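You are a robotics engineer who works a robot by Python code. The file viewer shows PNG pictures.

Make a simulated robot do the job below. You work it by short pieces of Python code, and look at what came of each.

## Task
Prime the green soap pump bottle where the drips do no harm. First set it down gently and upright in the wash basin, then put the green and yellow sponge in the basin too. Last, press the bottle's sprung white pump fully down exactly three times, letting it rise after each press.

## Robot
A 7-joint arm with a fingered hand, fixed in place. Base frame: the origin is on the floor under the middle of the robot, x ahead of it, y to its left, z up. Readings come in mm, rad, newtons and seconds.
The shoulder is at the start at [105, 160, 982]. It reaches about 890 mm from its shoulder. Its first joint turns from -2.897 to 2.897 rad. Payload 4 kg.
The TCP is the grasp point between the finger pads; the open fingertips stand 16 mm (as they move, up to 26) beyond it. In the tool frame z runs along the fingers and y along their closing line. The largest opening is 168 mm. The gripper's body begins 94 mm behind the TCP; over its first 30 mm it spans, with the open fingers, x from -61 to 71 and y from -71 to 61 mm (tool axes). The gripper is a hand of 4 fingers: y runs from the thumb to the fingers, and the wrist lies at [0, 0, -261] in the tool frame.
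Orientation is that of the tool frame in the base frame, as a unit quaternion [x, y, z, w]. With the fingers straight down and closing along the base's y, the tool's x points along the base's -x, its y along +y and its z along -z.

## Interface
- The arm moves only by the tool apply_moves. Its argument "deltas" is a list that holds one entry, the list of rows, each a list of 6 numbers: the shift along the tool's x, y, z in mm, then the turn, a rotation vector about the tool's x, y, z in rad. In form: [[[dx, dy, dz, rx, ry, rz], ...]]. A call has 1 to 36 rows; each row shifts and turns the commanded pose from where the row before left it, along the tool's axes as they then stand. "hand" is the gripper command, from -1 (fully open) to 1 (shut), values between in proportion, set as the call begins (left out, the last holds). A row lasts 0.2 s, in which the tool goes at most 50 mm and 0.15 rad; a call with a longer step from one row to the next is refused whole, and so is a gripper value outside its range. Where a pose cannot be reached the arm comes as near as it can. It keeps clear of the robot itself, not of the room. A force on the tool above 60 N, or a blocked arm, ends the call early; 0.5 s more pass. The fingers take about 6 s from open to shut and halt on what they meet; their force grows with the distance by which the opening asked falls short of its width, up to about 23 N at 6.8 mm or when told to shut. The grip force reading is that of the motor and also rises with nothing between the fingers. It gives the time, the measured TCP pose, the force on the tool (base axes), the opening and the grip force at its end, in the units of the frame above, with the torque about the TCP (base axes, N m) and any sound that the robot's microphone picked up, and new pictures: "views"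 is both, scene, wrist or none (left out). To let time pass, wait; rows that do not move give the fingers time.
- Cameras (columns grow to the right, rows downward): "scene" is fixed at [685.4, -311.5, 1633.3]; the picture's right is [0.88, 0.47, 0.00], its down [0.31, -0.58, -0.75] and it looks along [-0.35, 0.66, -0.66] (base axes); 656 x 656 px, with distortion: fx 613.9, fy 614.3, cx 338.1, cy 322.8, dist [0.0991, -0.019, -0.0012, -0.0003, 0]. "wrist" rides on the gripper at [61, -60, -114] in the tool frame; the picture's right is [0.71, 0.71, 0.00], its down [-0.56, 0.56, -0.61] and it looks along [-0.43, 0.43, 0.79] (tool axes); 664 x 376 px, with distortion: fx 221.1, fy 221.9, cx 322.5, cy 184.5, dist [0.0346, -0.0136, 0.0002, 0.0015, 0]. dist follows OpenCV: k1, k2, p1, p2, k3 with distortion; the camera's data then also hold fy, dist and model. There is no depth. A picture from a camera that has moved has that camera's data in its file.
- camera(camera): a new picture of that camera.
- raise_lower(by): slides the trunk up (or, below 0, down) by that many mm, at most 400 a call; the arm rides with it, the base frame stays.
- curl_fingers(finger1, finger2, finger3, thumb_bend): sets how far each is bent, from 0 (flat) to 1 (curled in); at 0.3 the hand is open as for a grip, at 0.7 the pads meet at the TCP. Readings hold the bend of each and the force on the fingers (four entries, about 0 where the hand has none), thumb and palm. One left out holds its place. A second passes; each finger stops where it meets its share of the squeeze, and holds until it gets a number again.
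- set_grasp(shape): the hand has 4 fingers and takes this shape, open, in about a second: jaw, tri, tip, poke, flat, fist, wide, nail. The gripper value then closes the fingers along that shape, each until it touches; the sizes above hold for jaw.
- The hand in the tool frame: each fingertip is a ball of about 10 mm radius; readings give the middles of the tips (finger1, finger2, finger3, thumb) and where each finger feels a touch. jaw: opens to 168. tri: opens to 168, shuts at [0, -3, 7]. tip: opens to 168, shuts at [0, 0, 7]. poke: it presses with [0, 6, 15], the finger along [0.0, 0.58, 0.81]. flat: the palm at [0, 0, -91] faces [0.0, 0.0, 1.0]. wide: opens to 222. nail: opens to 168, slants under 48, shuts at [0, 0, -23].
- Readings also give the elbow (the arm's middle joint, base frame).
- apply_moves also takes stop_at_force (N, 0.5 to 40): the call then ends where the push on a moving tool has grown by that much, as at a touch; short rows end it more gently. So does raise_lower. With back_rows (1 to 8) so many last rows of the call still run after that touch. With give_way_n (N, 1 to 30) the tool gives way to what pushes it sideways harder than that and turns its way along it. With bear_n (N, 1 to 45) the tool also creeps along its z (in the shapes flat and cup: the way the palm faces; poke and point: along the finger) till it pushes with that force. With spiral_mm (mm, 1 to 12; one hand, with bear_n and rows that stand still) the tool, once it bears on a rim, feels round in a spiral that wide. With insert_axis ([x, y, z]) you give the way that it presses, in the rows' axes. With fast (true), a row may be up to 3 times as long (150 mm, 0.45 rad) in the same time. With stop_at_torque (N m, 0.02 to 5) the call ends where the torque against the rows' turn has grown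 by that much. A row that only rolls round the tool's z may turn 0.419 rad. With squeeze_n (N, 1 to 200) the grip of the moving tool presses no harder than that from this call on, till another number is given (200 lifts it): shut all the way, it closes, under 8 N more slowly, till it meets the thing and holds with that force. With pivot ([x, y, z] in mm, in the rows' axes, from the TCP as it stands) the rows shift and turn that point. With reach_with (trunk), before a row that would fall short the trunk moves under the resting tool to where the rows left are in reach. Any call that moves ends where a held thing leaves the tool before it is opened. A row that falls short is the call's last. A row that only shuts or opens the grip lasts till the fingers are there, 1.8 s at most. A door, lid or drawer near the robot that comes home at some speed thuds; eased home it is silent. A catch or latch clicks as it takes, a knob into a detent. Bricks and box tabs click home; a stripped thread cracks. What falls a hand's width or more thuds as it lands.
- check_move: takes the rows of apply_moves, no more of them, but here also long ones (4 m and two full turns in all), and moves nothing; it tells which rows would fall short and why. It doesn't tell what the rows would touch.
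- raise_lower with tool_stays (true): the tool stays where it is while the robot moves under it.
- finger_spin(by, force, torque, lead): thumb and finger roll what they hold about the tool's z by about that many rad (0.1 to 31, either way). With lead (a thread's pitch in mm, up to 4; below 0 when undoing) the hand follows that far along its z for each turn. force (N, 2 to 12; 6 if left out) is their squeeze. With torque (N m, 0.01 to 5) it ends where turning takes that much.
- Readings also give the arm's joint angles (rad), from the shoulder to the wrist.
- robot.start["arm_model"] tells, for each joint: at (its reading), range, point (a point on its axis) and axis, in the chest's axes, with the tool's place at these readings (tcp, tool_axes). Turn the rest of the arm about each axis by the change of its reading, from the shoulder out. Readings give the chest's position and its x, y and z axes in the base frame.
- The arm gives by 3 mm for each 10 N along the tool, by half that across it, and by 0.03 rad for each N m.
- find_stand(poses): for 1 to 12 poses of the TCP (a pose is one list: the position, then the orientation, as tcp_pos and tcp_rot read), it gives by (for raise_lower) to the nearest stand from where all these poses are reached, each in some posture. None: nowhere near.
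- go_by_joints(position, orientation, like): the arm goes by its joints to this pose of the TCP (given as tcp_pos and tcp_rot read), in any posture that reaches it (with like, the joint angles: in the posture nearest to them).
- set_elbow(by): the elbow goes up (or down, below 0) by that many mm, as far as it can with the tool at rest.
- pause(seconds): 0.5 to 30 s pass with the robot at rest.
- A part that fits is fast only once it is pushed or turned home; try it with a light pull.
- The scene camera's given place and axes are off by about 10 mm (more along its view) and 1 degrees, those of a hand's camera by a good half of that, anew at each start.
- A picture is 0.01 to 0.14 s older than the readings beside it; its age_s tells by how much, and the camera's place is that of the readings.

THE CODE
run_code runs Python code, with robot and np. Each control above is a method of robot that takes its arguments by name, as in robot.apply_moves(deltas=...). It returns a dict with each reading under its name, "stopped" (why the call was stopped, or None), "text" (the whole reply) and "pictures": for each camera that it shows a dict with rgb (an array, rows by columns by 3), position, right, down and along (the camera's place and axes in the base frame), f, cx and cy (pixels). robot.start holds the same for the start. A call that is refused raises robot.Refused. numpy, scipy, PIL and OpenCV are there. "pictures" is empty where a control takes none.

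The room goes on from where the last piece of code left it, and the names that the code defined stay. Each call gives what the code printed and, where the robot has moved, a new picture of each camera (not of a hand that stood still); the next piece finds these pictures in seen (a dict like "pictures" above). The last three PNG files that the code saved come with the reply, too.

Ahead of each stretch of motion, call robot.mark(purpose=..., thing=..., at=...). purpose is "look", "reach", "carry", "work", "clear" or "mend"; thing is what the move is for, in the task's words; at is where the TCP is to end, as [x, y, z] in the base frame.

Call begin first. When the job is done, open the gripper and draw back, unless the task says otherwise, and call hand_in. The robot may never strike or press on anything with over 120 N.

Request:
begin()

```text
The code runs in /workdir/runs/start0.
time_s: 0.0
tcp_pos: [92.0, 352.3, 1207.4]
tcp_rot: [0.0, 1.0, -0.001, 0.0]
contact_force: [0.0, -0.8, 0.0]
moment: [0.0, -0.03, -0.02]
width: 167.8
finger_force: 0.1
shape: jaw
bend: [0.3, 0.3, 0.3, 0.3]
finger forces: [0.1, 0.0, 0.0, 0.0, 0.1, 0.0]
fingertips: [[93.1, 0.9, 6.7], [-0.1, 93.1, 6.4], [-93.0, 0.2, 6.8], [0.0, -92.8, 6.9]]
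joint angles: [-1.295, -0.346, -0.347, 1.51, 0.0, 1.979, 0.07]
elbow: [109.3, 101.4, 1321.7]
trunk travel left (down, up): [-546.0, 44.0]
chest position: [-0.1, 0.5, 1061.4]
chest axes: [[1.0, 0.0, 0.0], [0.0, 1.0, -0.0002], [0.0, 0.0002, 1.0]]
at 0 s; pictures: scene, wrist
```

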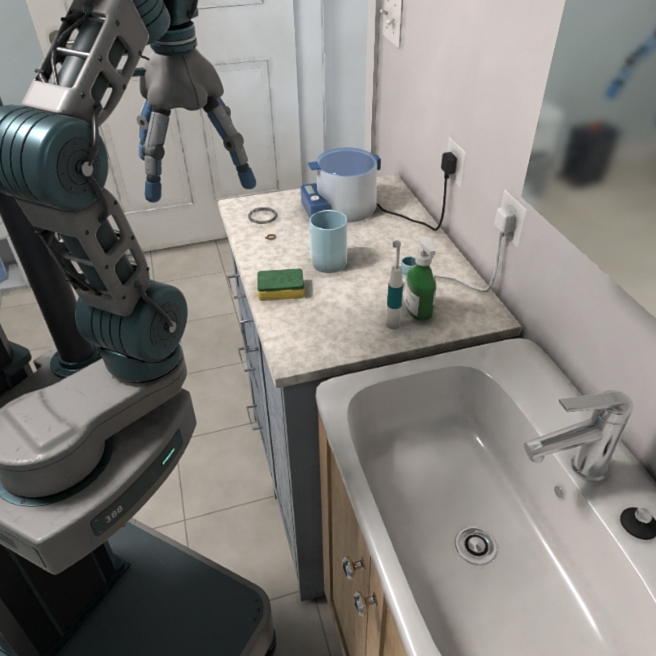

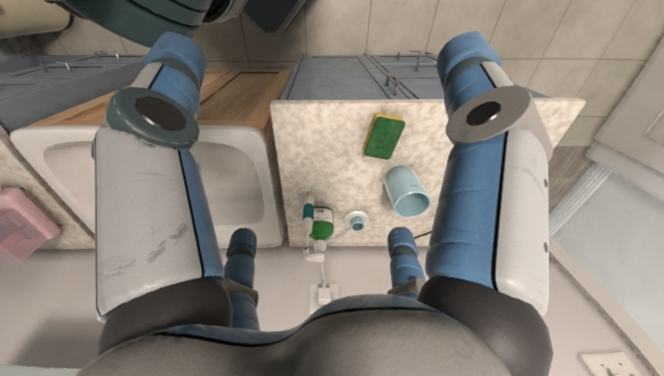

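```python
import cv2, json
from PIL import Image
from scipy.spatial.transform import Rotation as Rot
S=robot.start
print(S.keys())
print(S['text'])
print(S['arm_model'])
for k,p in S['pictures'].items():
    print(k,{a:(b if a!='rgb' else b.shape) for a,b in p.items()})
def crop(p,x0,y0,x1,y1,s,name,grid=True):
    im=cv2.resize(p['rgb'][y0:y1,x0:x1],None,fx=s,fy=s,interpolation=cv2.INTER_CUBIC).copy()
    if grid:
        st=10 if (x1-x0)<=160 else (20 if x1-x0<=400 else 50)
        for x in range((x0+st-1)//st*st,x1,st):
            X=int((x-x0+0.5)*s); cv2.line(im,(X,0),(X,8),(255,0,0),1); cv2.putText(im,str(x),(X-12,20),0,0.38,(255,0,0),1)
        for y in range((y0+st-1)//st*st,y1,st):
            Y=int((y-y0+0.5)*s); cv2.line(im,(0,Y),(8,Y),(255,0,0),1); cv2.putText(im,str(y),(10,Y+4),0,0.38,(255,0,0),1)
    Image.fromarray(im).save(name)
P0=S['pictures']
crop(P0['scene'],360,220,480,340,8,'a.png')
crop(P0['wrist'],270,170,390,290,8,'b.png')
crop(P0['wrist'],0,0,664,376,2,'c.png')
```

```text
dict_keys(['stopped', 'text', 'time_s', 'tcp_pos', 'tcp_rot', 'contact_force', 'moment', 'width', 'finger_force', 'shape', 'bend', 'finger forces', 'fingertips', 'joint angles', 'elbow', 'trunk travel left (down, up)', 'chest position', 'chest axes', 'pictures', 'arm_model'])
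time_s: 0.0
tcp_pos: [92.0, 352.3, 1207.4]
tcp_rot: [0.0, 1.0, -0.001, 0.0]
contact_force: [0.0, -0.8, 0.0]
moment: [0.0, -0.03, -0.02]
width: 167.8
finger_force: 0.1
shape: jaw
bend: [0.3, 0.3, 0.3, 0.3]
finger forces: [0.1, 0.0, 0.0, 0.0, 0.1, 0.0]
fingertips: [[93.1, 0.9, 6.7], [-0.1, 93.1, 6.4], [-93.0, 0.2, 6.8], [0.0, -92.8, 6.9]]
joint angles: [-1.295, -0.346, -0.347, 1.51, 0.0, 1.979, 0.07]
elbow: [109.3, 101.4, 1321.7]
trunk travel left (down, up): [-546.0, 44.0]
chest position: [-0.1, 0.5, 1061.4]
chest axes: [[1.0, 0.0, 0.0], [0.0, 1.0, -0.0002], [0.0, 0.0002, 1.0]]
{'at': [-1.29503, -0.34592, -0.34802, 1.50936, -0.00035, 1.98008, 0.07034], 'range': [[-2.86234, 2.86234], [-2.35619, 2.35619], [-1.46608, 2.05949], [0.03491, 2.56563], [-1.46608, 1.46608], [-2.00713, 2.00713], [-3.00197, 3.00197]], 'point': [[60.0, -0.2, -159.7], [105.2, 159.6, -79.7], [105.2, 159.5, 0.1], [109.1, 104.0, 258.9], [96.6, 283.3, 376.1], [91.7, 351.8, 405.9], [91.7, 351.8, 335.9]], 'axis': [[0.0, 0.0002, -1.0], [0.0, 0.0002, -1.0], [-0.9975, -0.07, 0.0], [-0.9975, -0.07, 0.0], [-0.0279, 0.3972, -0.9173], [-0.9975, -0.0703, -0.0001], [0.0001, 0.0003, -1.0]], 'slides': [False, False, False, False, False, False, False], 'tcp': [91.7, 351.9, 145.1], 'tool_axes': [[-1.0, 0.0, -0.0001], [0.0, 1.0, 0.0003], [0.0001, 0.0003, -1.0]]}
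scene {'position': array([ 685.4, -311.5, 1633.3]), 'right': array([0.8823, 0.4707, 0.    ]), 'down': array([ 0.3118, -0.5845, -0.7491]), 'along': array([-0.3526,  0.6609, -0.6625]), 'f': 613.9, 'cx': 338.1, 'cy': 322.8, 'fy': 614.3, 'dist': array([ 0.0991, -0.019 , -0.0012, -0.0003,  0.    ]), 'model': 'radial', 'age_s': 0.013, 'rgb': (656, 656, 3)}
wrist {'position': array([  30.2,  292.5, 1319.1]), 'right': array([-0.7064,  0.7078, -0.0023]), 'down': array([0.558 , 0.5589, 0.6134]), 'along': array([ 0.4354,  0.4322, -0.7898]), 'f': 221.1, 'cx': 322.5, 'cy': 184.5, 'fy': 221.9, 'dist': array([ 0.0346, -0.0136,  0.0002,  0.0015,  0.    ]), 'model': 'radial', 'age_s': 0.016, 'rgb': (376, 664, 3)}
at 0 s; pictures: a.png, b.png, c.png
```

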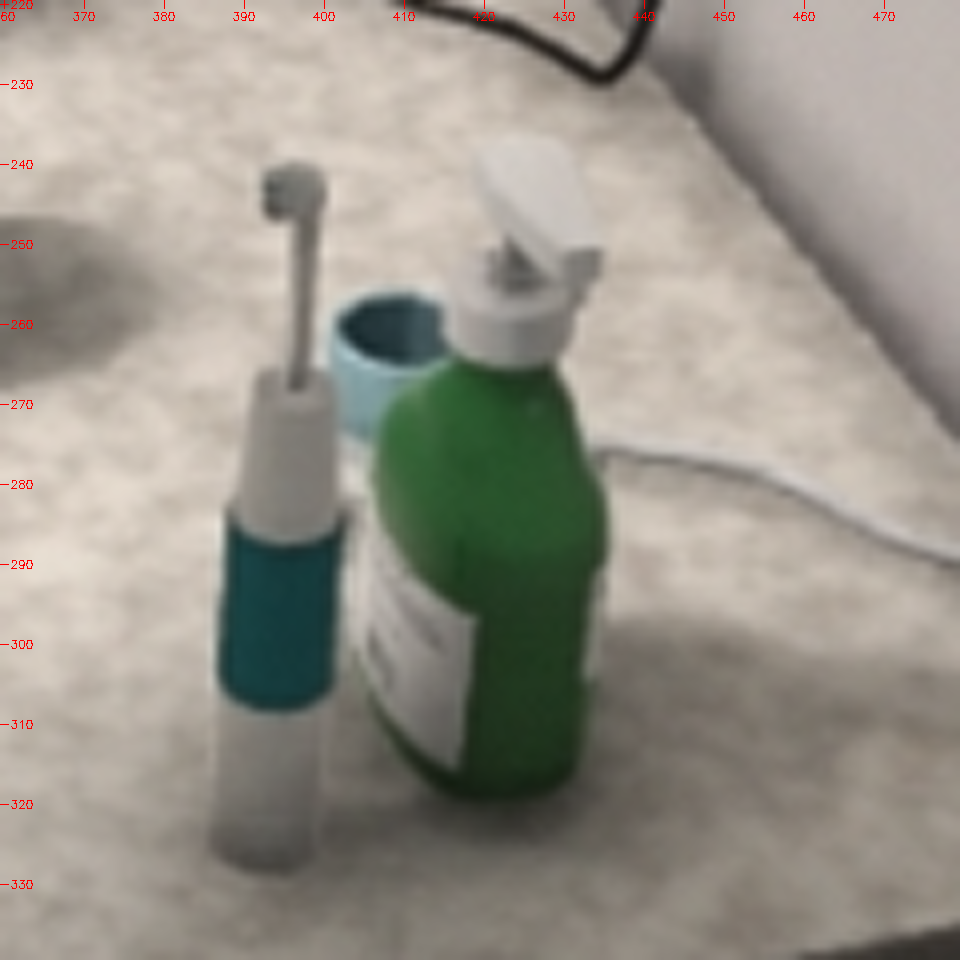

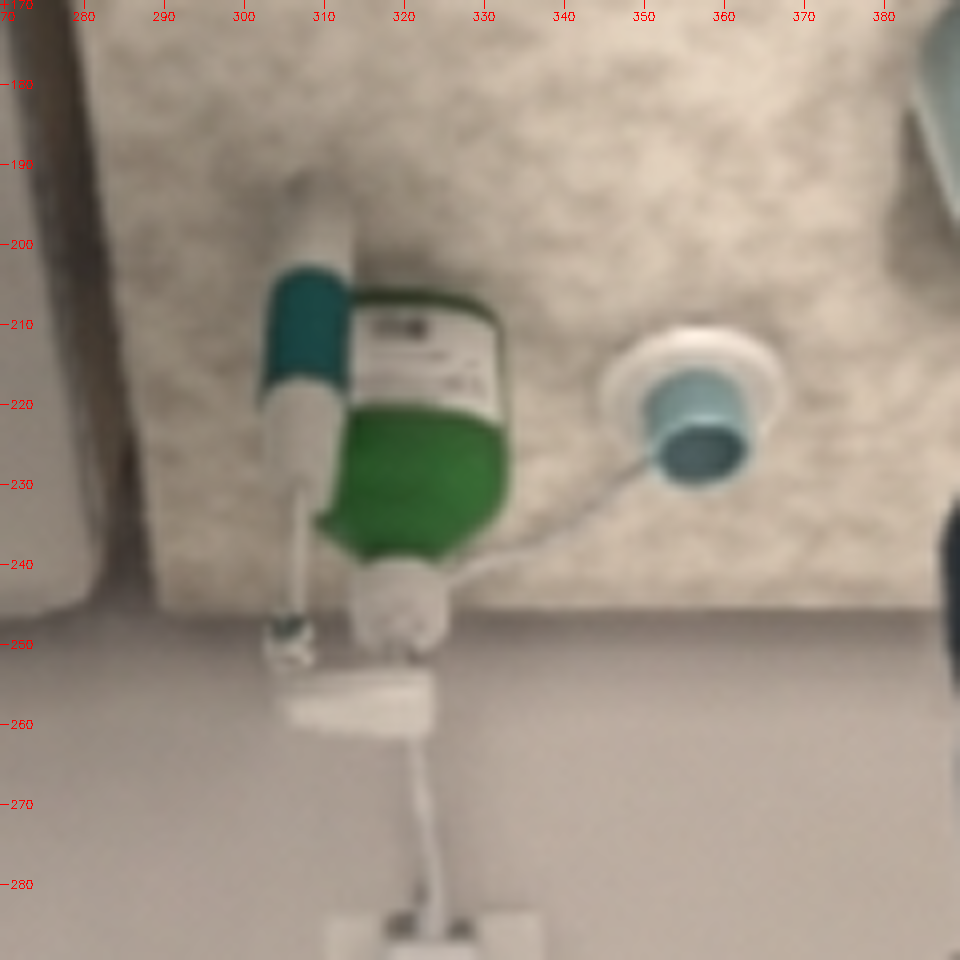

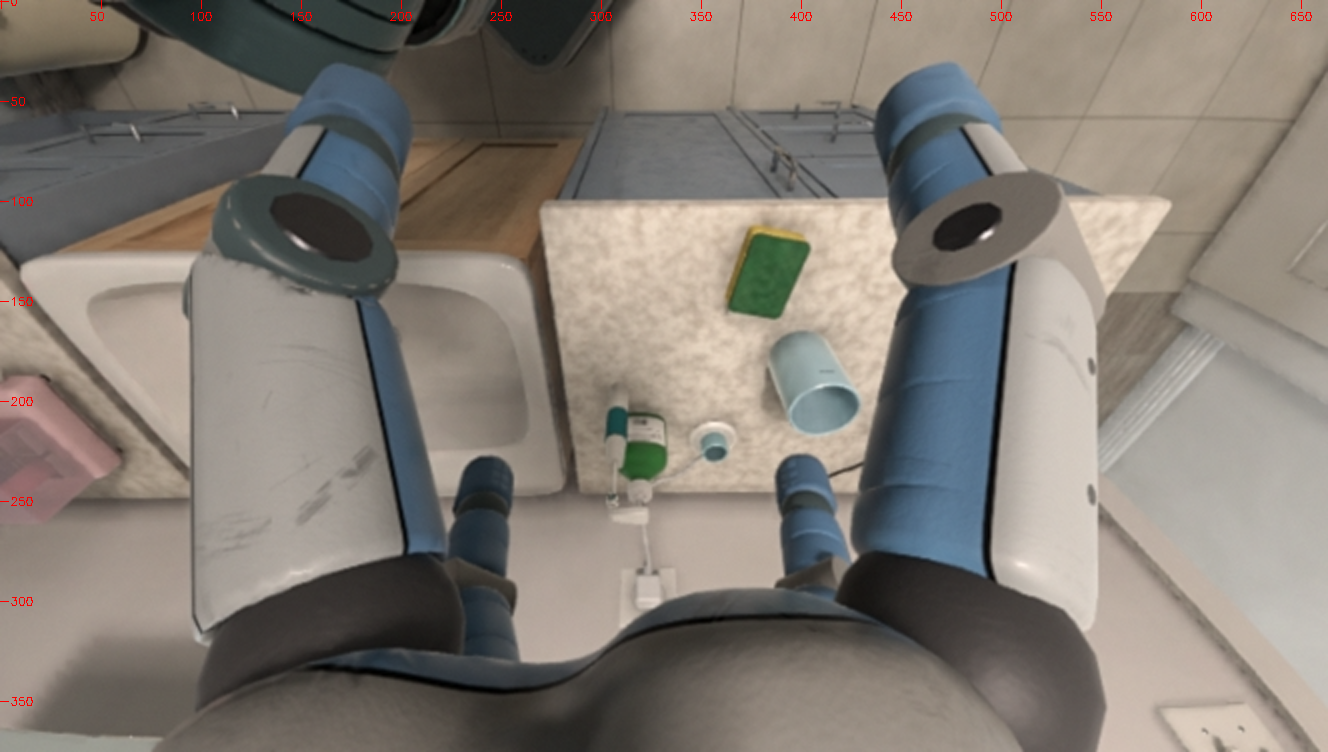

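```python
def ray(p,u,v):
    K=np.array([[p['f'],0,p['cx']],[0,p['fy'],p['cy']],[0,0,1.]])
    x,y=cv2.undistortPointsIter(np.array([[[u,v]]],float),K,np.array(p['dist'],float),None,None,(3,100,1e-9))[0,0]
    d=x*np.array(p['right'])+y*np.array(p['down'])+np.array(p['along'])
    return np.array(p['position'],float),d/np.linalg.norm(d)
def proj(p,X):
    X=np.atleast_2d(np.array(X,float))-p['position']
    C=np.stack([X@p['right'],X@p['down'],X@p['along']],1)
    K=np.array([[p['f'],0,p['cx']],[0,p['fy'],p['cy']],[0,0,1.]])
    return cv2.projectPoints(C,np.zeros(3),np.zeros(3),K,np.array(p['dist'],float))[0][:,0]
def onz(p,u,v,z):
    o,d=ray(p,u,v); return o+d*(z-o[2])/d[2]
def tri(*obs):
    A=np.zeros((3,3));b=np.zeros(3);R=[ray(*o) for o in obs]
    for o,d in R:
        M=np.eye(3)-np.outer(d,d);A+=M;b+=M@o
    X=np.linalg.solve(A,b)
    return X,[float(np.linalg.norm(np.cross(X-o,d))) for o,d in R]
np.set_printoptions(precision=1,suppress=True)
sc,wr=P0['scene'],P0['wrist']
crop(sc,200,160,400,400,4,'a.png')
crop(wr,340,90,460,230,7,'b.png')
crop(sc,300,320,656,656,3,'c.png')
for n,a,b in [('corner near',(275.5,380),(271,104)),('corner far',(218.5,201),(585,102)),('cup top',(328.5,219),(412,203)),('charger top',(409.5,260.5),(357,226)),('brush head',(396,243),(305.5,250)),('collar',(423,256),(319.5,247)),('back corner',(523,327),(289,246)),('nozzle',(432.5,251),(305,258)),('sponge',(280.5,279),(384,137))]:
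    print(n,*tri((sc,*a),(wr,*b)))
```

```text
corner near [225.  320.5 813.3] [6.422615514935452, 6.422615514935308]
corner far [-276.8  828.4  786.9] [10.219331185666128, 10.219331185666467]
cup top [132.3 687.8 927.6] [5.950087389236365, 5.950087389236226]
charger top [314.5 717.8 863.4] [7.958837884229715, 7.958837884229623]
brush head [ 346.2  551.1 1017.7] [7.496187872356991, 7.496187872357044]
collar [375.7 621.4 956.4] [8.542231997658515, 8.542231997658451]
back corner [580.7 668.1 822.4] [7.202901990338957, 7.202901990339102]
nozzle [400.5 596.4 990.3] [7.457161145471382, 7.457161145471608]
sponge [ 90.5 551.8 840.4] [5.048137535209241, 5.048137535209176]
at 0 s; pictures: a.png, b.png, c.png
```

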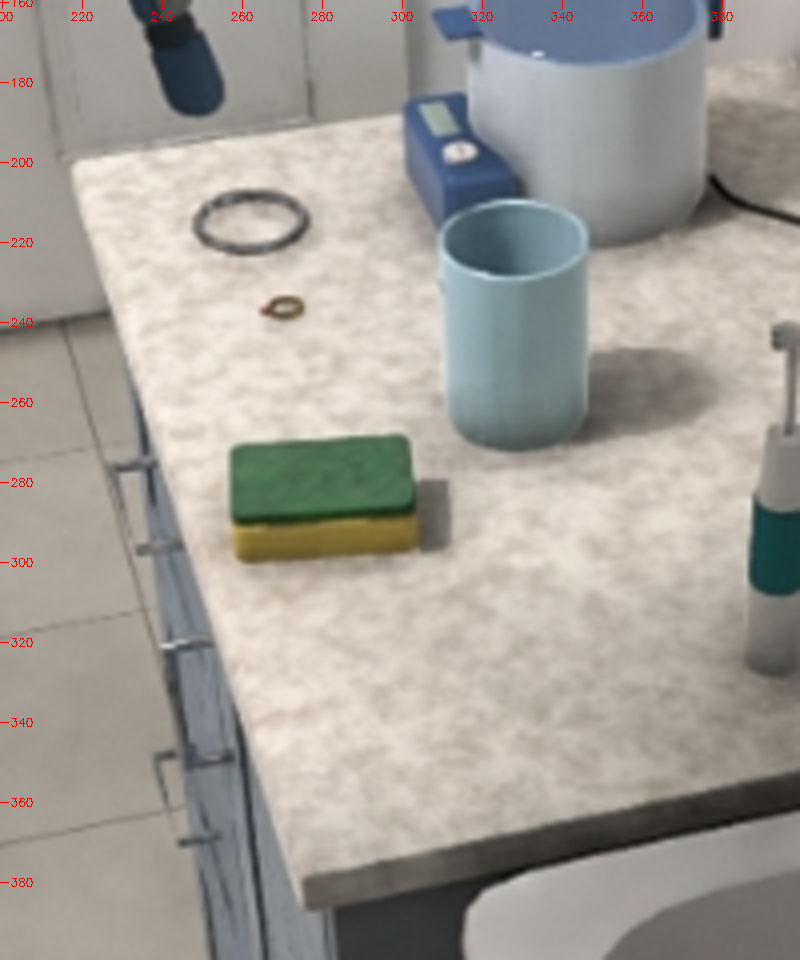

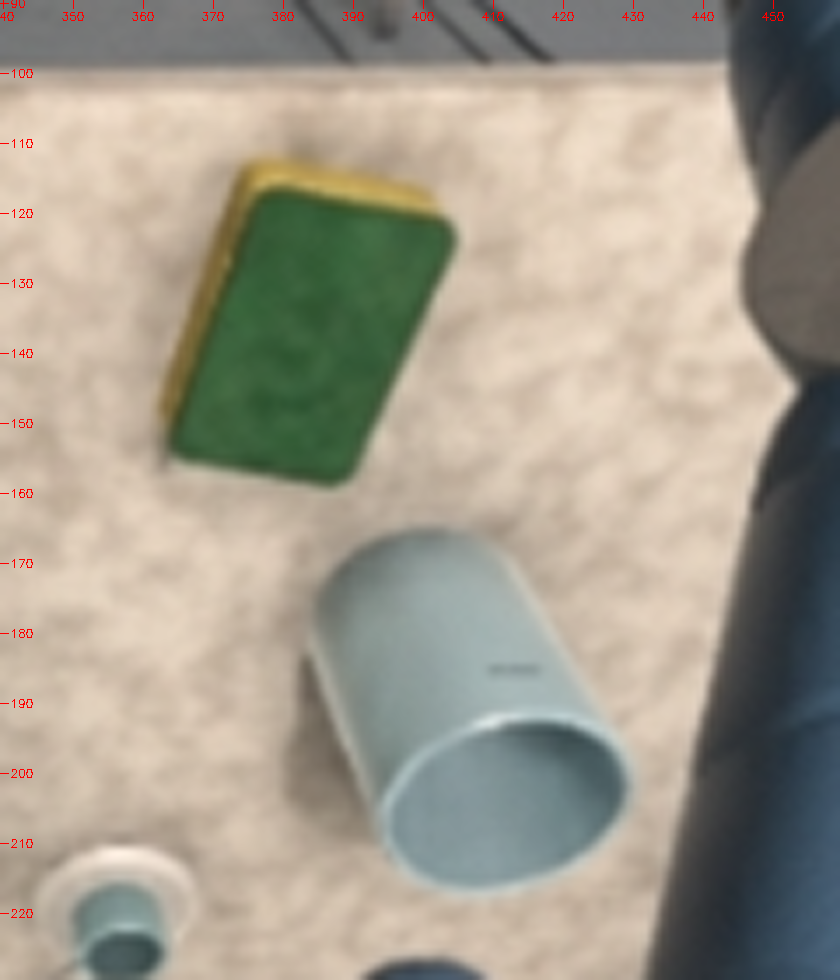

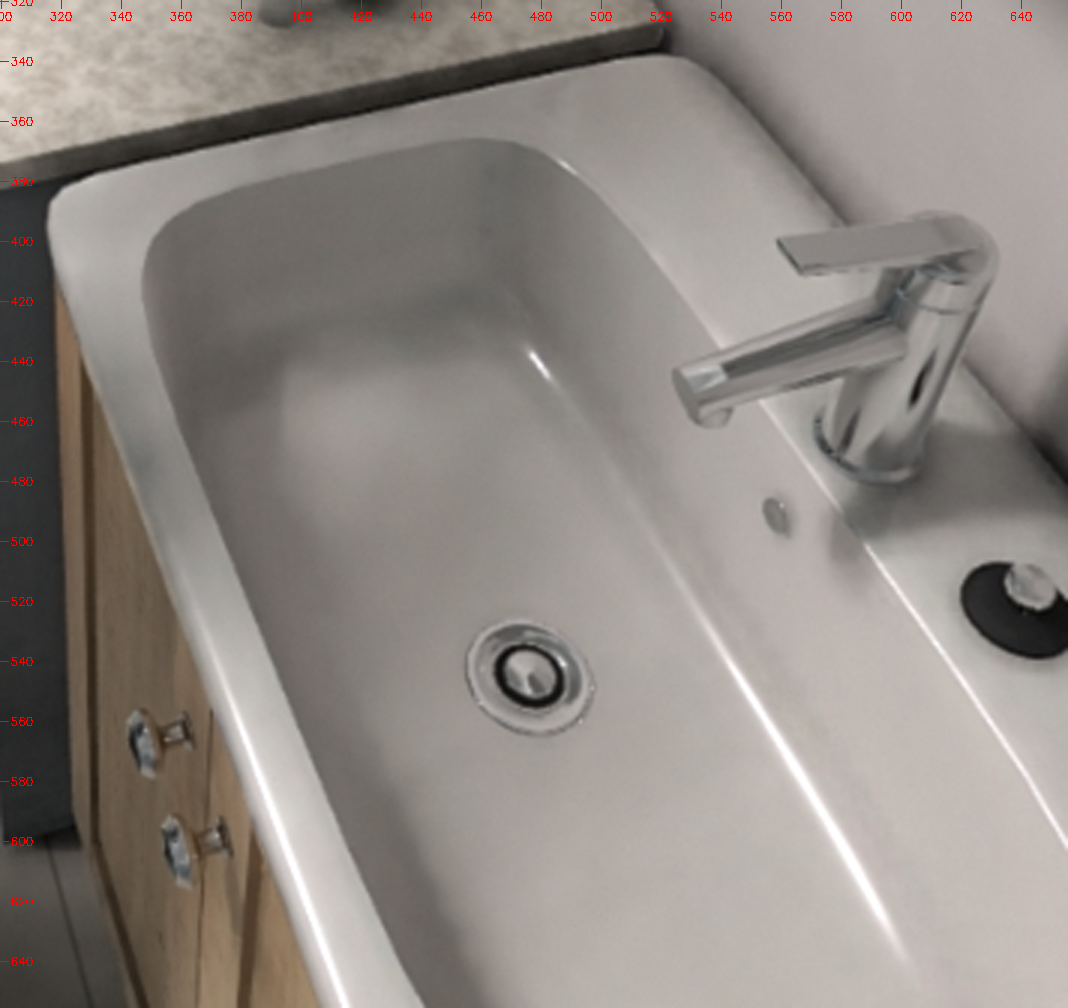

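```python
def pose(r): return np.array(r['tcp_pos'],float),Rot.from_quat(r['tcp_rot']).as_matrix()
p0,R0=pose(S)
tips=np.array(S['fingertips'])@R0.T+p0
print(proj(sc,tips));print(proj(wr,tips))
def cropm(p,x0,y0,x1,y1,s,name,pts=(),lines=()):
    crop(p,x0,y0,x1,y1,s,name); im=np.array(Image.open(name))
    f=lambda q:(int(round((q[0]-x0+.5)*s)),int(round((q[1]-y0+.5)*s)))
    for q in pts: cv2.circle(im,f(q),3,(255,255,0),-1)
    for L in lines:
        for a,b in zip(L[:-1],L[1:]): cv2.line(im,f(a),f(b),(255,0,255),1)
    Image.fromarray(im).save(name)
cropm(sc,120,80,280,220,6,'a.png',proj(sc,tips))
cropm(wr,120,0,540,290,3,'b.png',proj(wr,tips))
crop(sc,0,0,656,656,2,'c.png')
print(R0.T@(wr['position']-p0),R0.T@wr['right']*100,R0.T@wr['down']*100,R0.T@wr['along']*100)
```

```text
[[149.1 142.8]
 [233.7 133.2]
 [249.6 171.6]
 [156.5 183.9]]
[[461.4  64.9]
 [399.9 241.4]
 [243.4 240.9]
 [181.6  64.4]]
[  61.8  -60.  -111.6] [70.6 70.8  0.1] [-55.8  55.8 -61.5] [-43.5  43.4  78.9]
at 0 s; pictures: a.png, b.png, c.png
```

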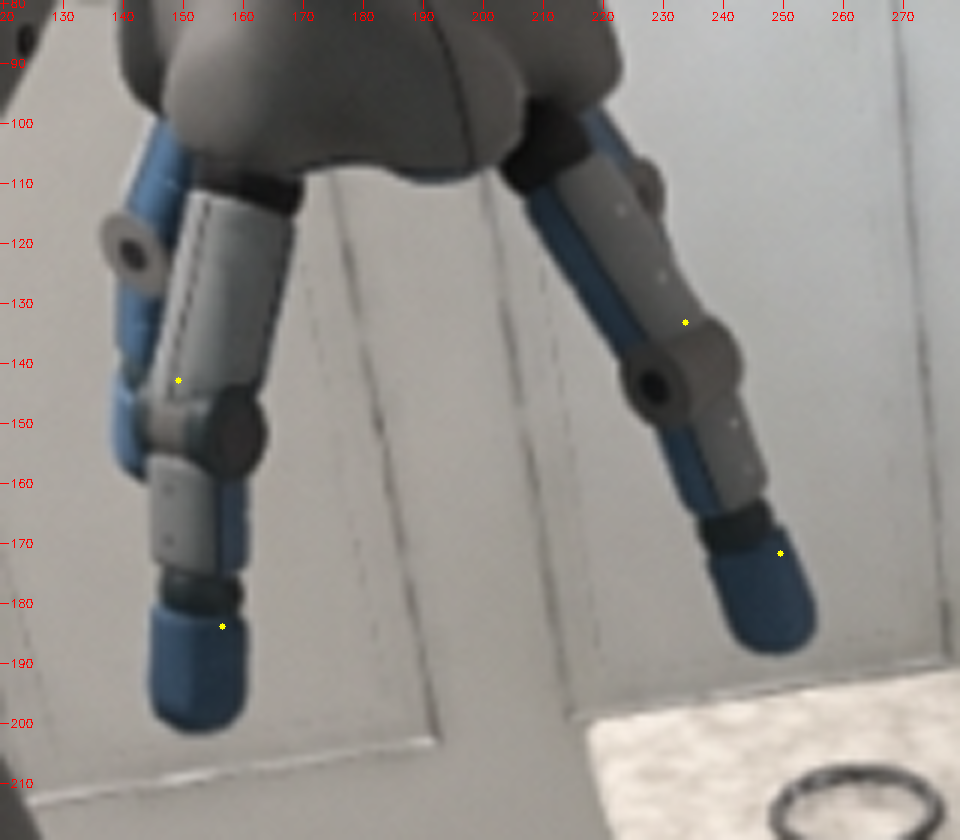

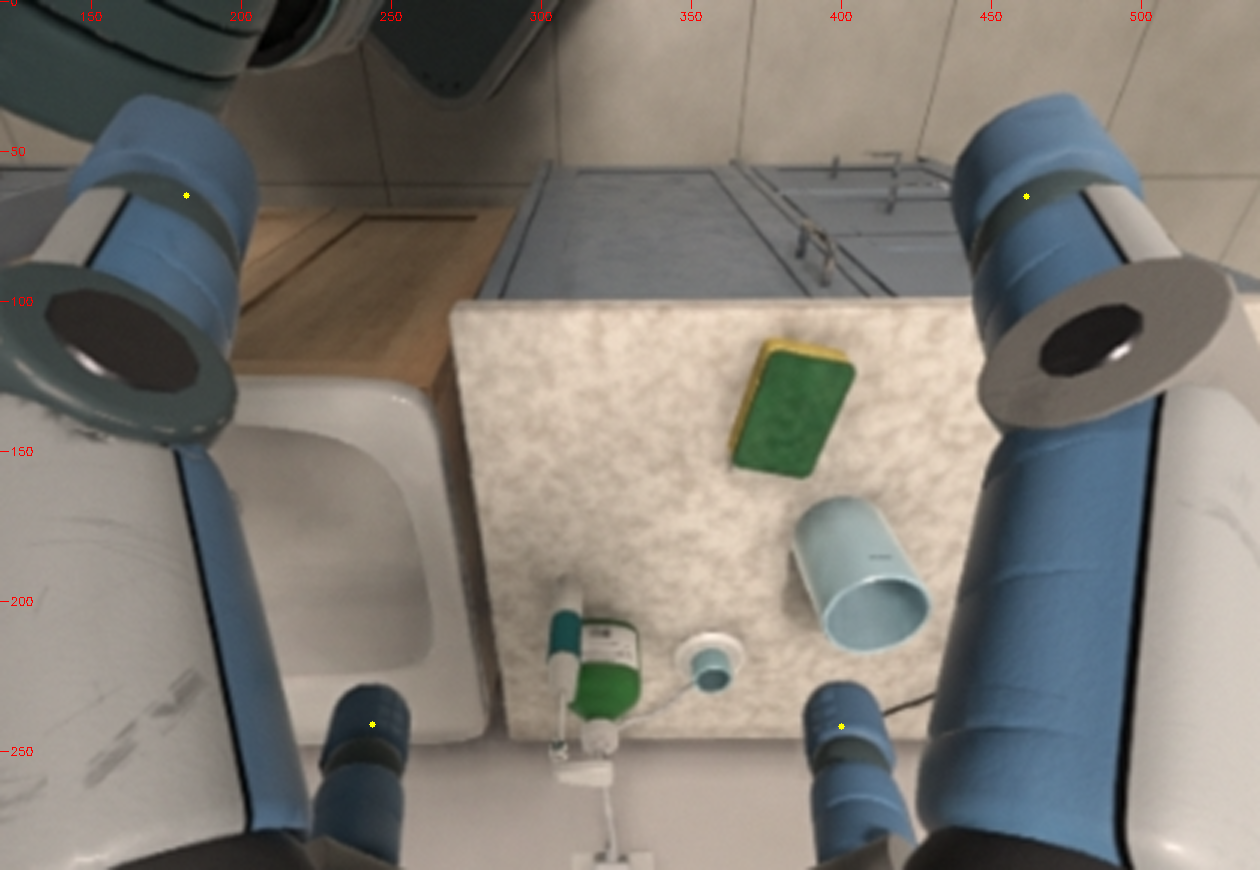

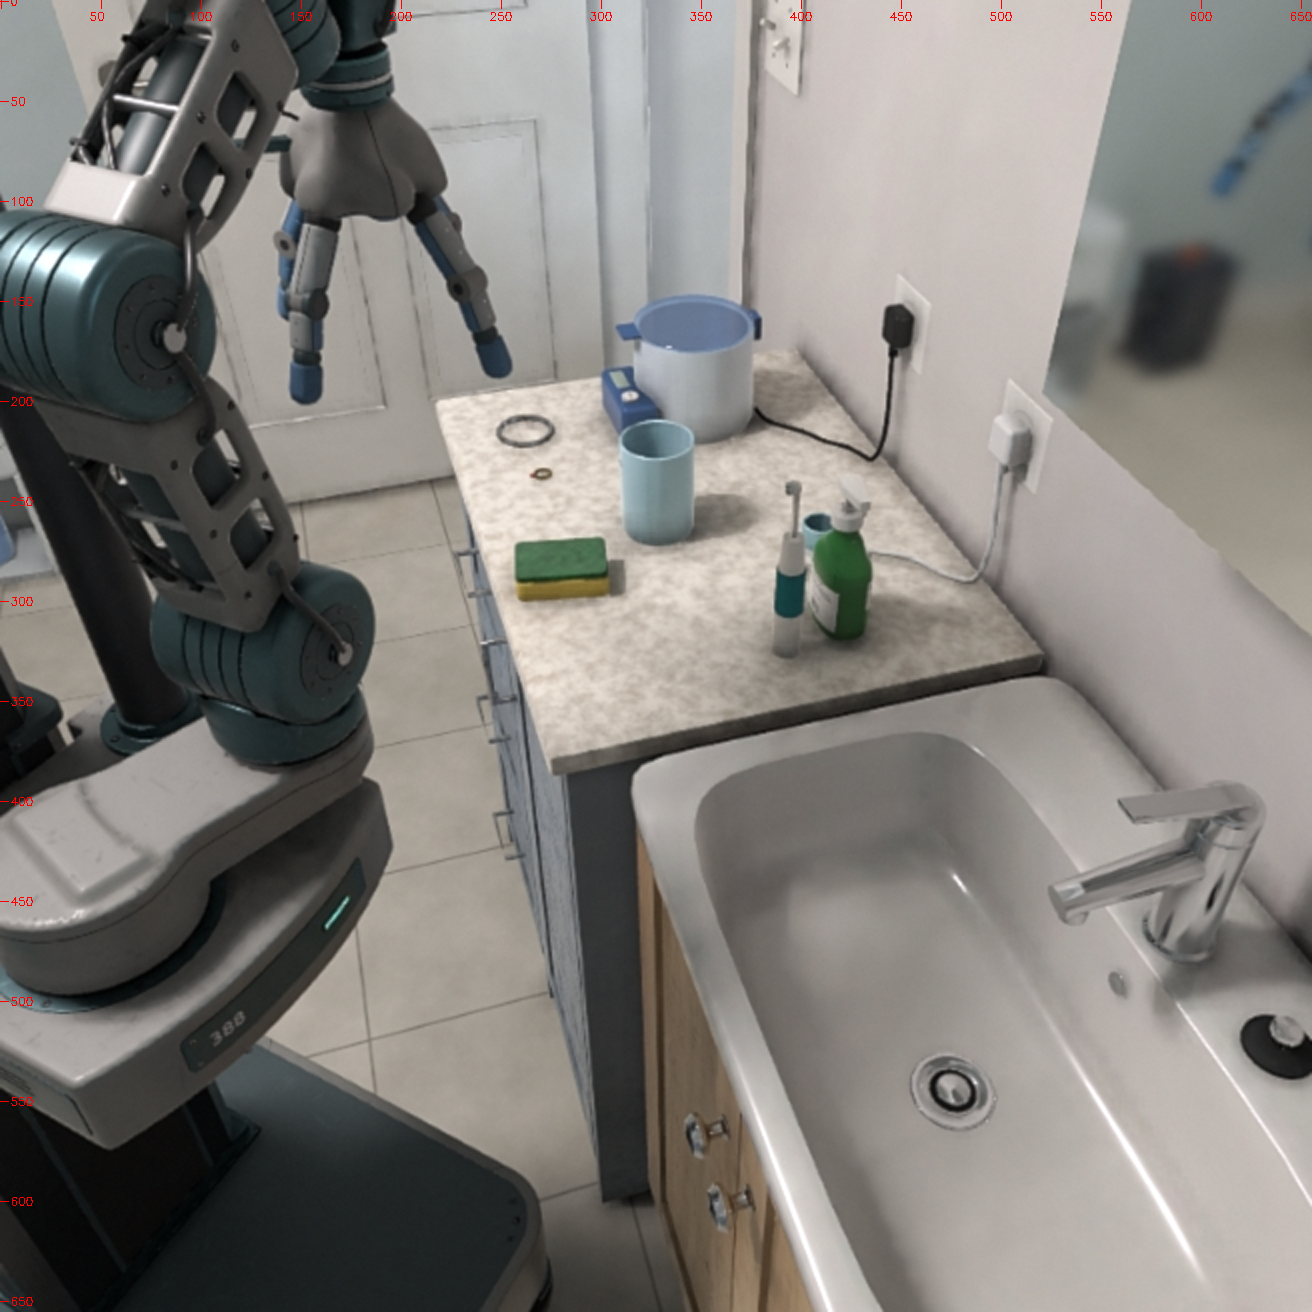

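```python
def multi(items,name,s=8,h=20):
    ims=[]
    for p,u,v in items:
        u=int(u);v=int(v)
        x0=max(0,min(u-h,p['rgb'].shape[1]-2*h));y0=max(0,min(v-h,p['rgb'].shape[0]-2*h))
        crop(p,x0,y0,x0+2*h,y0+2*h,s,'/tmp/t.png');ims.append(np.array(Image.open('/tmp/t.png')))
    while len(ims)%4: ims.append(ims[0]*0)
    Image.fromarray(np.vstack([np.hstack(ims[i:i+4]) for i in range(0,len(ims),4)])).save(name)
multi([(sc,275,380),(wr,271,104),(sc,218,201),(wr,585,102),(sc,523,327),(wr,289,246),(sc,510,215),(wr,323,295),(sc,409,262),(wr,357,226),(sc,330,219),(wr,412,203)],'a.png')
crop(wr,0,100,300,280,4,'b.png')
crop(sc,480,180,540,260,10,'c.png')
```

```text
at 0 s; pictures: a.png, b.png, c.png
```

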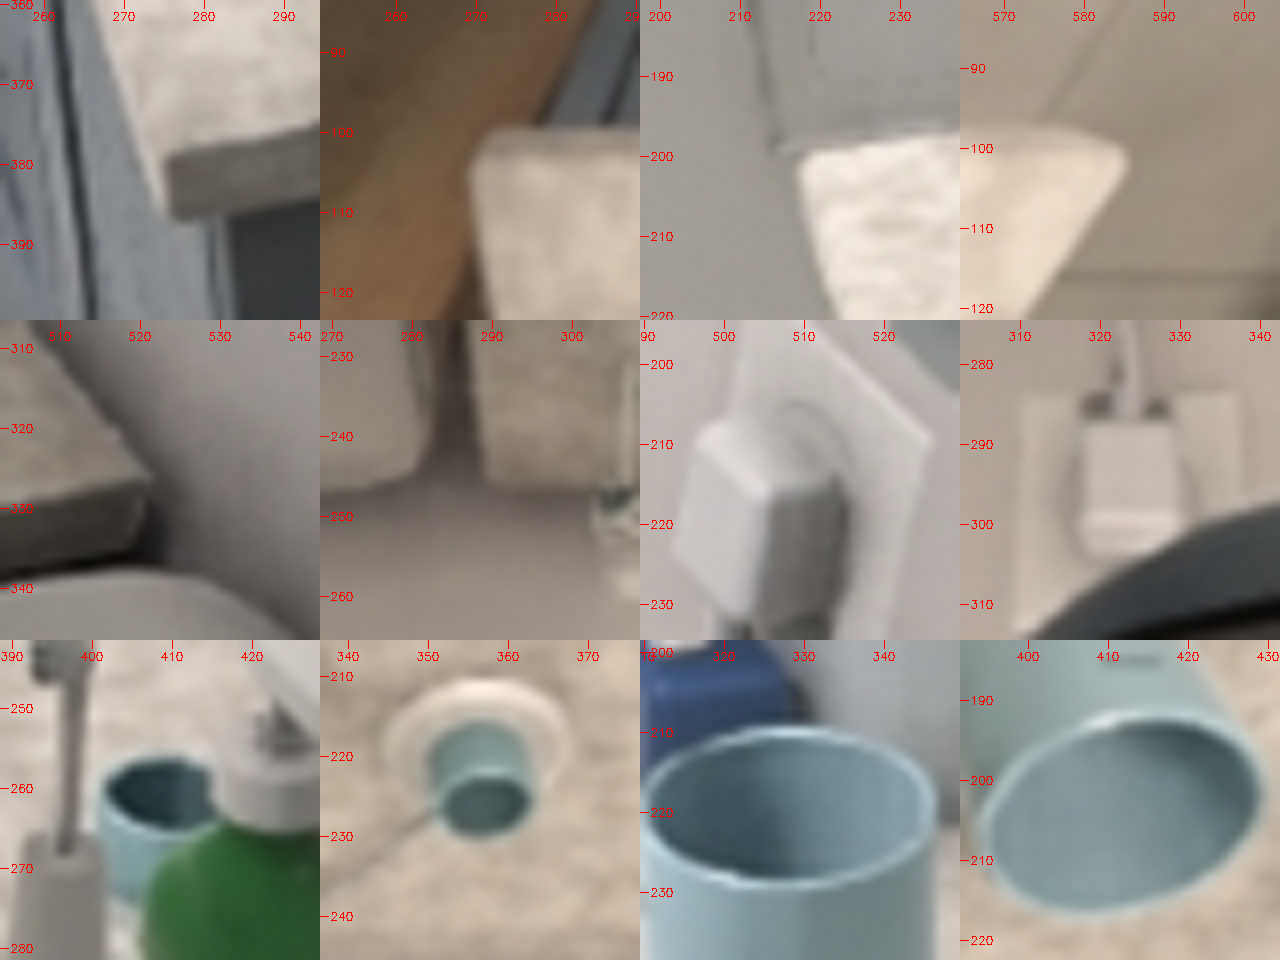

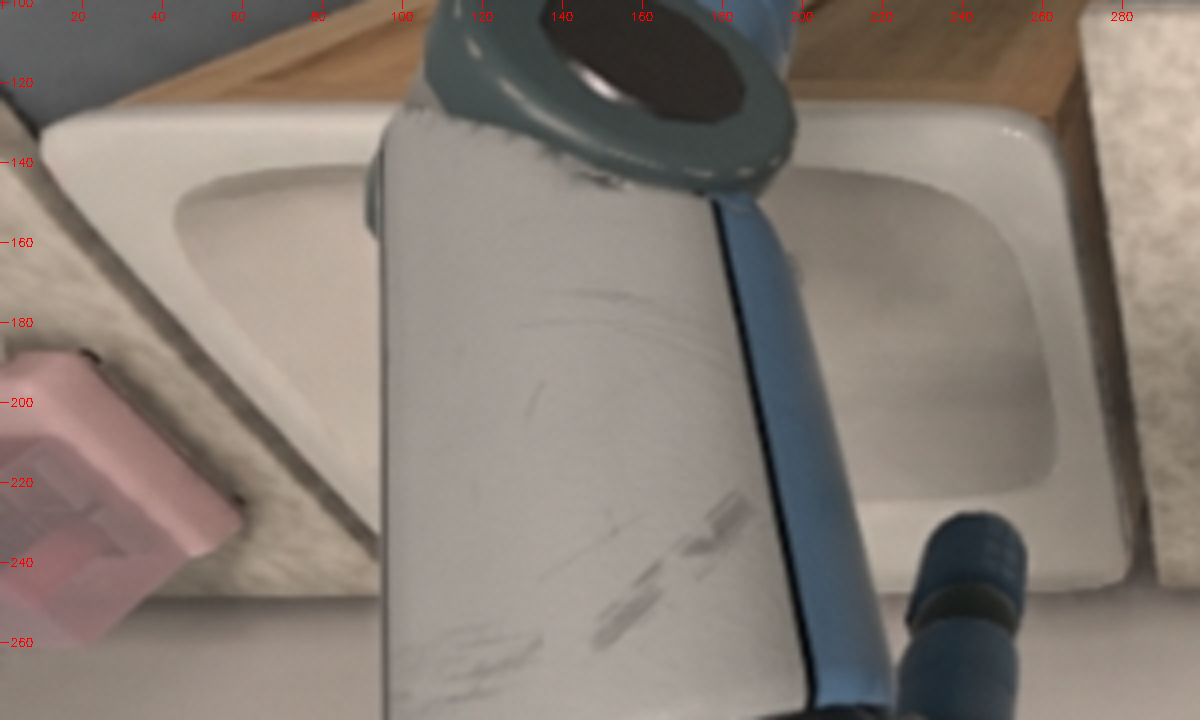

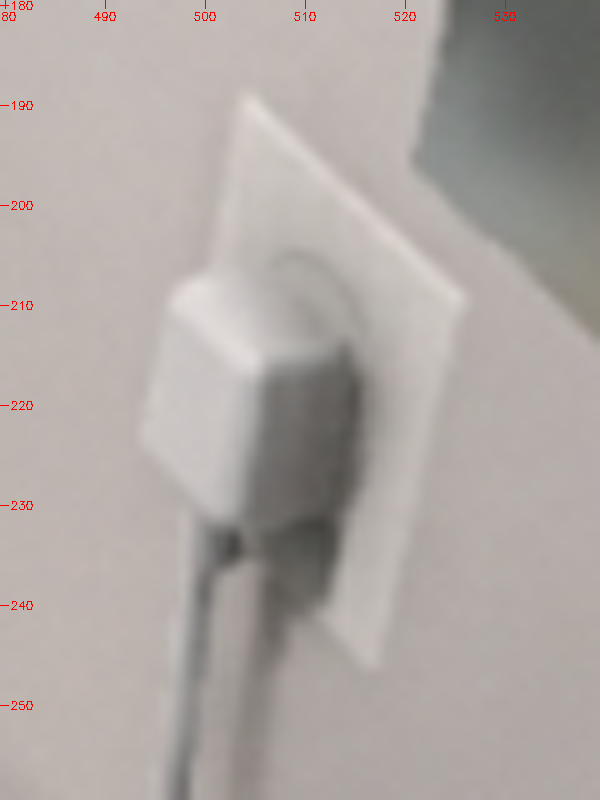

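```python
from scipy.optimize import least_squares
def adj(p,d):
    q=dict(p); A=np.stack([p['right'],p['down'],p['along']],1)
    U,_,Vt=np.linalg.svd(A);A=U@Vt
    q['position']=np.array(p['position'])+A@d[:3]
    B=A@Rot.from_rotvec(d[3:6]).as_matrix()
    q['right'],q['down'],q['along']=B.T
    return q
PIC={'s':sc,'w0':wr}
OBS={ # name: {pic:(u,v,sigma)}
 'cn':{'s':(274.6,379.2,.6),'w0':(269,103.5,.6)},
 'cf':{'s':(216.7,199.7,.6),'w0':(587,100.5,.8)},
 'cb':{'s':(522,326,.6),'w0':(289.3,246,.6)},
 'cup':{'s':(328.3,219.3,.5),'w0':(411.7,204.6,.6)},
 'chg':{'s':(409.2,260.6,.6),'w0':(357.2,226.2,.5)},
 'plate':{'s':(516.7,246.7,.7),'w0':(310,283.8,.7)},
 'brush':{'s':(396.3,243.5,.7),'w0':(305.6,250,.7)},
 'sp1':{'s':(257,290,.8),'w0':(376.3,115.3,.8)},
 'sp2':{'s':(256.7,270.3,.8),'w0':(405.8,121,.8)},
 'sp3':{'s':(301.7,267.7,.8),'w0':(389.3,159.7,.8)},
 'sp4':{'s':(303.5,286.5,1),'w0':(363.2,155,.8)},
}
KNOWN=[('s',tips[3],(152.5,193.8),.8),('s',tips[2],(248.3,181.3),.8),('s',tips[0],(145,152.7),1.5),
       ('w0',tips[1],(400.7,238.5),2),('w0',tips[2],(244.3,239.5),2),('w0',tips[0],(464,58),6),('w0',tips[3],(179,58),6)]
def solve(extra=None,verbose=True):
    names=list(OBS)
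    X0=[tri(*[(PIC[k],o[0],o[1]) for k,o in OBS[n].items()])[0] for n in names]
    def cams(x): return {k:adj(p,x[:6] if k[0]=='s' else x[6:12]) for k,p in PIC.items()}
    def res(x):
        C=cams(x);X=dict(zip(names,x[12:].reshape(-1,3)))
        r=list(x[:3]/[7,7,12])+list(x[3:6]/0.012)+list(x[6:9]/4)+list(x[9:12]/0.007)
        for n in names:
            for k,o in OBS[n].items(): r+=list((proj(C[k],X[n])[0]-o[:2])/o[2])
        for k,P,uv,s in KNOWN: r+=list((proj(C[k],P)[0]-uv)/s)
        r+=[(X['cn'][2]-X['cf'][2])/.5,(X['cn'][2]-X['cb'][2])/.5]
        a=X['cf']-X['cn'];b=X['cb']-X['cn'];r.append(a@b/np.linalg.norm(a)/np.linalg.norm(b)/0.002)
        if extra: r+=extra(X,C)
        return np.array(r)
    s=least_squares(res,np.r_[np.zeros(12),np.ravel(X0)],x_scale=np.r_[[1]*3,[.001]*3,[1]*3,[.001]*3,np.ones(3*len(names))],loss='soft_l1',f_scale=2)
    cov=np.linalg.inv(s.jac.T@s.jac);sd=np.sqrt(np.diag(cov))
    X=dict(zip(names,s.x[12:].reshape(-1,3)));C=cams(s.x)
    if verbose:
        print('cost',s.cost,s.x[:3],np.degrees(s.x[3:6]),s.x[6:9],np.degrees(s.x[9:12]))
        for i,n in enumerate(names): print(n,X[n],sd[12+3*i:15+3*i],{k:np.round(proj(C[k],X[n])[0]-o[:2],1).tolist() for k,o in OBS[n].items()})
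        print([np.round(proj(C[k],P)[0]-uv,1).tolist() for k,P,uv,_ in KNOWN])
    return s.x[:12],X,C
D,X,C=solve()
```

```text
cost 4.804120213513155 [-1.3 -2.5 16.3] [0.9 0.1 0.1] [-0.7  1.8  0.9] [-0.   0.1  0.2]
cn [221.9 320.9 840.5] [2.3 2.3 4.3] {'s': [0.1, 0.0], 'w0': [-0.3, -0.4]}
cf [-247.6  790.   840.5] [5.3 7.1 4.3] {'s': [0.1, -0.2], 'w0': [-0.1, 0.1]}
cb [568.2 666.8 840.6] [5.3 5.  4.3] {'s': [-0.1, 0.0], 'w0': [0.6, 0.1]}
cup [134.7 681.1 949.3] [2.4 4.5 3.6] {'s': [-0.1, 0.2], 'w0': [0.1, 0.3]}
chg [310.2 713.3 882.5] [3.4 5.  4.3] {'s': [0.0, -0.1], 'w0': [-0.0, -0.1]}
plate [516.5 722.6 974. ] [4.9 5.4 3.8] {'s': [-0.0, 0.1], 'w0': [0.1, 0.2]}
brush [ 342.6  551.  1029.4] [3.  3.2 2.8] {'s': [0.2, -0.3], 'w0': [-0.1, -0.4]}
sp1 [ 73.8 491.6 870.1] [2.3 3.3 4.4] {'s': [-0.1, 0.1], 'w0': [0.0, 0.1]}
sp2 [ 38.2 544.2 872.9] [2.4 3.9 4.7] {'s': [-0.2, 0.2], 'w0': [0.1, 0.3]}
sp3 [115.7 597.9 872.2] [2.5 4.3 4.7] {'s': [0.0, -0.0], 'w0': [-0.0, -0.1]}
sp4 [151.  545.2 870.9] [2.5 3.9 4.7] {'s': [0.1, -0.1], 'w0': [-0.0, -0.1]}
[[0.4, 0.0], [-0.8, 0.0], [0.8, -0.1], [0.3, 0.6], [-0.6, -0.5], [-0.5, 1.4], [2.1, 1.6]]
at 0 s; pictures: none, as the robot has not moved
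```

```python
s_,w_=C['s'],C['w0']
U=np.array([1,1,0])/2**.5;V=np.array([-1,1,0])/2**.5;Z=np.array([0,0,1.])
def uv(P): P=np.array(P);return np.array([P@U,P@V,P@Z]).T
def B(u,v,z): return u*U+v*V+z*Z
for n,a,b in [('collar top',(423,255),(319.5,247.5)),('head top',(424.7,240),(319,259)),('nozzle top',(432.3,250.5),(305,258.7)),('brush body top',(396.5,267),(307,230.5))]:
    Xx,e=tri((s_,*a),(w_,*b));print(n,Xx,uv(Xx),e)
print('brush base',onz(s_,392.3,324.8,840.5),uv(onz(s_,392.3,324.8,840.5)))
for n in X: print(n,uv(X[n]))
def ortho(p,z,u0,u1,v0,v1,s):
    vs=np.arange(v1,v0,-1/s);us=np.arange(u1,u0,-1/s)
    VV,UU=np.meshgrid(vs,us);P=UU.reshape(-1,1)*U+VV.reshape(-1,1)*V+z*Z
    Xc=P-p['position'];x=Xc@p['right']/(Xc@p['along']);y=Xc@p['down']/(Xc@p['along']);k1,k2,p1,p2,k3=p['dist'];r2=x*x+y*y
    f=1+k1*r2+k2*r2**2
    mx=(x*f+2*p1*x*y+p2*(r2+2*x*x))*p['f']+p['cx'];my=(y*f+p1*(r2+2*y*y)+2*p2*x*y)*p['fy']+p['cy']
    mx[(r2>4)|(Xc@p['along']<0)]=-10
    im=cv2.remap(p['rgb'],mx.reshape(UU.shape).astype('f'),my.reshape(UU.shape).astype('f'),cv2.INTER_CUBIC)
    st=50 if s<3 else 20
    for v in range(int(np.ceil(v0/st)*st),v1,st): x=int((v1-v)*s);cv2.line(im,(x,0),(x,10),(255,0,0));cv2.putText(im,str(v),(x-12,22),0,.4,(255,0,0))
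    for u in range(int(np.ceil(u0/st)*st),u1,st): y=int((u1-u)*s);cv2.line(im,(0,y),(10,y),(255,0,0));cv2.putText(im,str(u),(12,y+4),0,.4,(255,0,0))
    return im
Image.fromarray(np.vstack([ortho(s_,840.5,350,900,-650,750,1),ortho(w_,840.5,350,900,-650,750,1)])).save('a.png')
```

```text
collar top [370.6 619.3 973.1] [700.  175.8 973.1] [0.7543019867337307, 0.7543019867338475]
head top [ 370.9  618.4 1006.4] [ 699.6  175.  1006.4] [0.5833663508725493, 0.5833663508724897]
nozzle top [ 395.1  594.8 1005.2] [ 700.   141.1 1005.2] [0.6488673334948523, 0.6488673334950307]
brush body top [344.4 553.5 976.2] [634.9 147.9 976.2] [1.4341614433765262, 1.4341614433763237]
brush base [345.6 553.3 840.5] [635.7 146.8 840.5]
cn [383.8  70.  840.5]
cf [383.5 733.7 840.5]
cb [873.2  69.7 840.6]
cup [576.9 386.4 949.3]
chg [723.7 285.  882.5]
plate [876.2 145.7 974. ]
brush [ 631.9  147.3 1029.4]
sp1 [399.9 295.4 870.1]
sp2 [411.8 357.8 872.9]
sp3 [504.6 341.  872.2]
sp4 [492.3 278.7 870.9]
at 0 s; pictures: a.png
```

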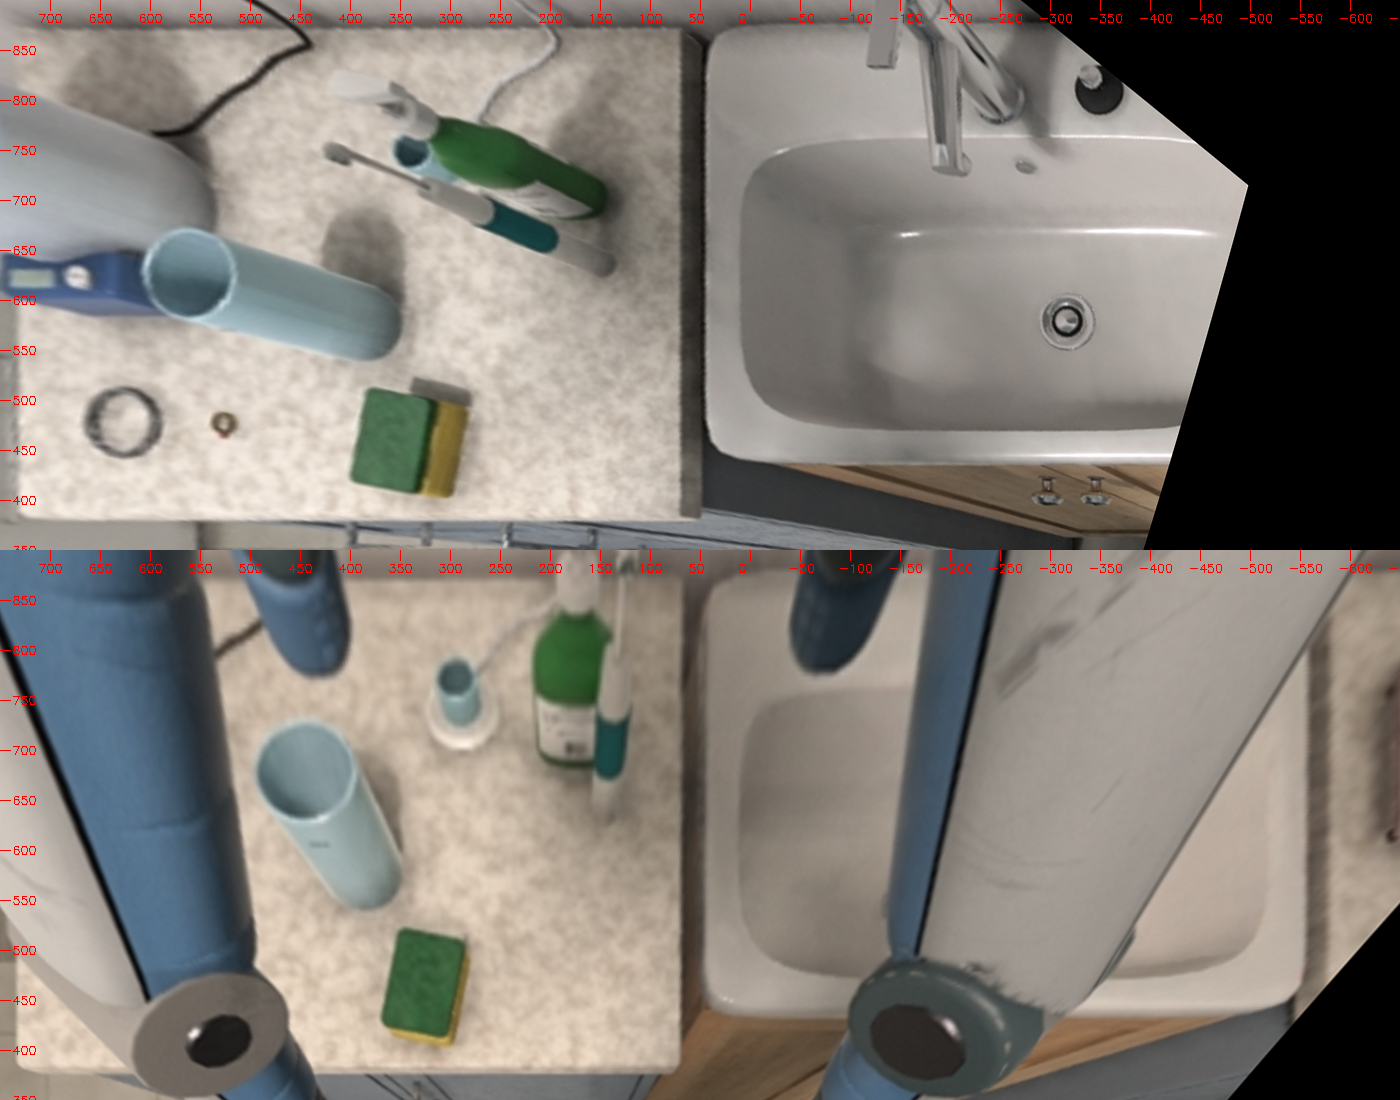

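```python
def ring(c,a,b,z,n=2.0):
    t=np.linspace(0,2*np.pi,49);f=lambda x:np.sign(x)*abs(x)**(2/n)
    return np.array([B(c[0]+a*f(np.cos(k)),c[1]+b*f(np.sin(k)),z) for k in t])
cb=(700,175.3)
rings=[ring(cb,21,36,843,2.5),ring(cb,21,36,925,2.5),ring(cb,15,15,958),ring(cb,15,15,973),ring(cb,11,11,1006),ring((635.5,147),12.5,12.5,841),ring((635.5,147),12.5,12.5,935)]
cropm(s_,360,220,480,340,8,'a.png',lines=[proj(s_,r) for r in rings])
cropm(w_,280,180,360,270,11,'b.png',lines=[proj(w_,r) for r in rings])
for z in (700,712,724): print(z,uv(onz(s_,476.3,545,z)))
o,d=ray(s_,533,447)
for nm,q in [('spout',(528,448)),('lever',(562,404)),('top',(617,400))]:
    o,d=ray(s_,*q);t=(-256-o@V)/(d@V);print(nm,uv(o+t*d))
print(robot.find_stand(poses=[[371,619,925,0,1,0,0],[371,619,1150,0,1,0,0],list(B(620,-130,795))+[0,1,0,0],list(B(600,-370,735))+[0,1,0,0],[95,545,865,0,1,0,0]])['text'])
print(robot.check_move(deltas=[[[-279,267,107,0,0,0],[0,0,175,0,0,0],[0,0,-220,0,0,0],[-160,-270,0,0,0,0],[0,0,350,0,0,0]]]))
```

```text
700 [ 635.3 -250.3  700. ]
712 [ 630.6 -256.   712. ]
724 [ 625.8 -261.7  724. ]
spout [ 673.3 -256.   939.8]
lever [ 705. -256. 1019.]
top [ 792.5 -256.   999.2]
by: None
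{'stopped': None, 'text': 'would fall short: row 1, 2, 3, 4 (row 1: joint 6 at its end (1 is at the shoulder); short by 85.0 mm and 0.0 rad; another posture of the arm reaches the last pose; with reach_with the robot looks for a place from which the rows are in reach)\nfingertips at the last pose, as now bent (base frame): [[438.0, 349.0, 788.0], [531.0, 442.0, 788.0], [624.0, 349.0, 788.0], [531.0, 256.0, 788.0]]', 'would fall short': 'row 1, 2, 3, 4 (row 1: joint 6 at its end (1 is at the shoulder); short by 85.0 mm and 0.0 rad; another posture of the arm reaches the last pose; with reach_with the robot looks for a place from which the rows are in reach)', 'fingertips at the last pose, as now bent (base frame)': [[438.0, 349.0, 788.0], [531.0, 442.0, 788.0], [624.0, 349.0, 788.0], [531.0, 256.0, 788.0]], 'pictures': {}}
at 0 s; pictures: scene, wrist, a.png, b.png
```

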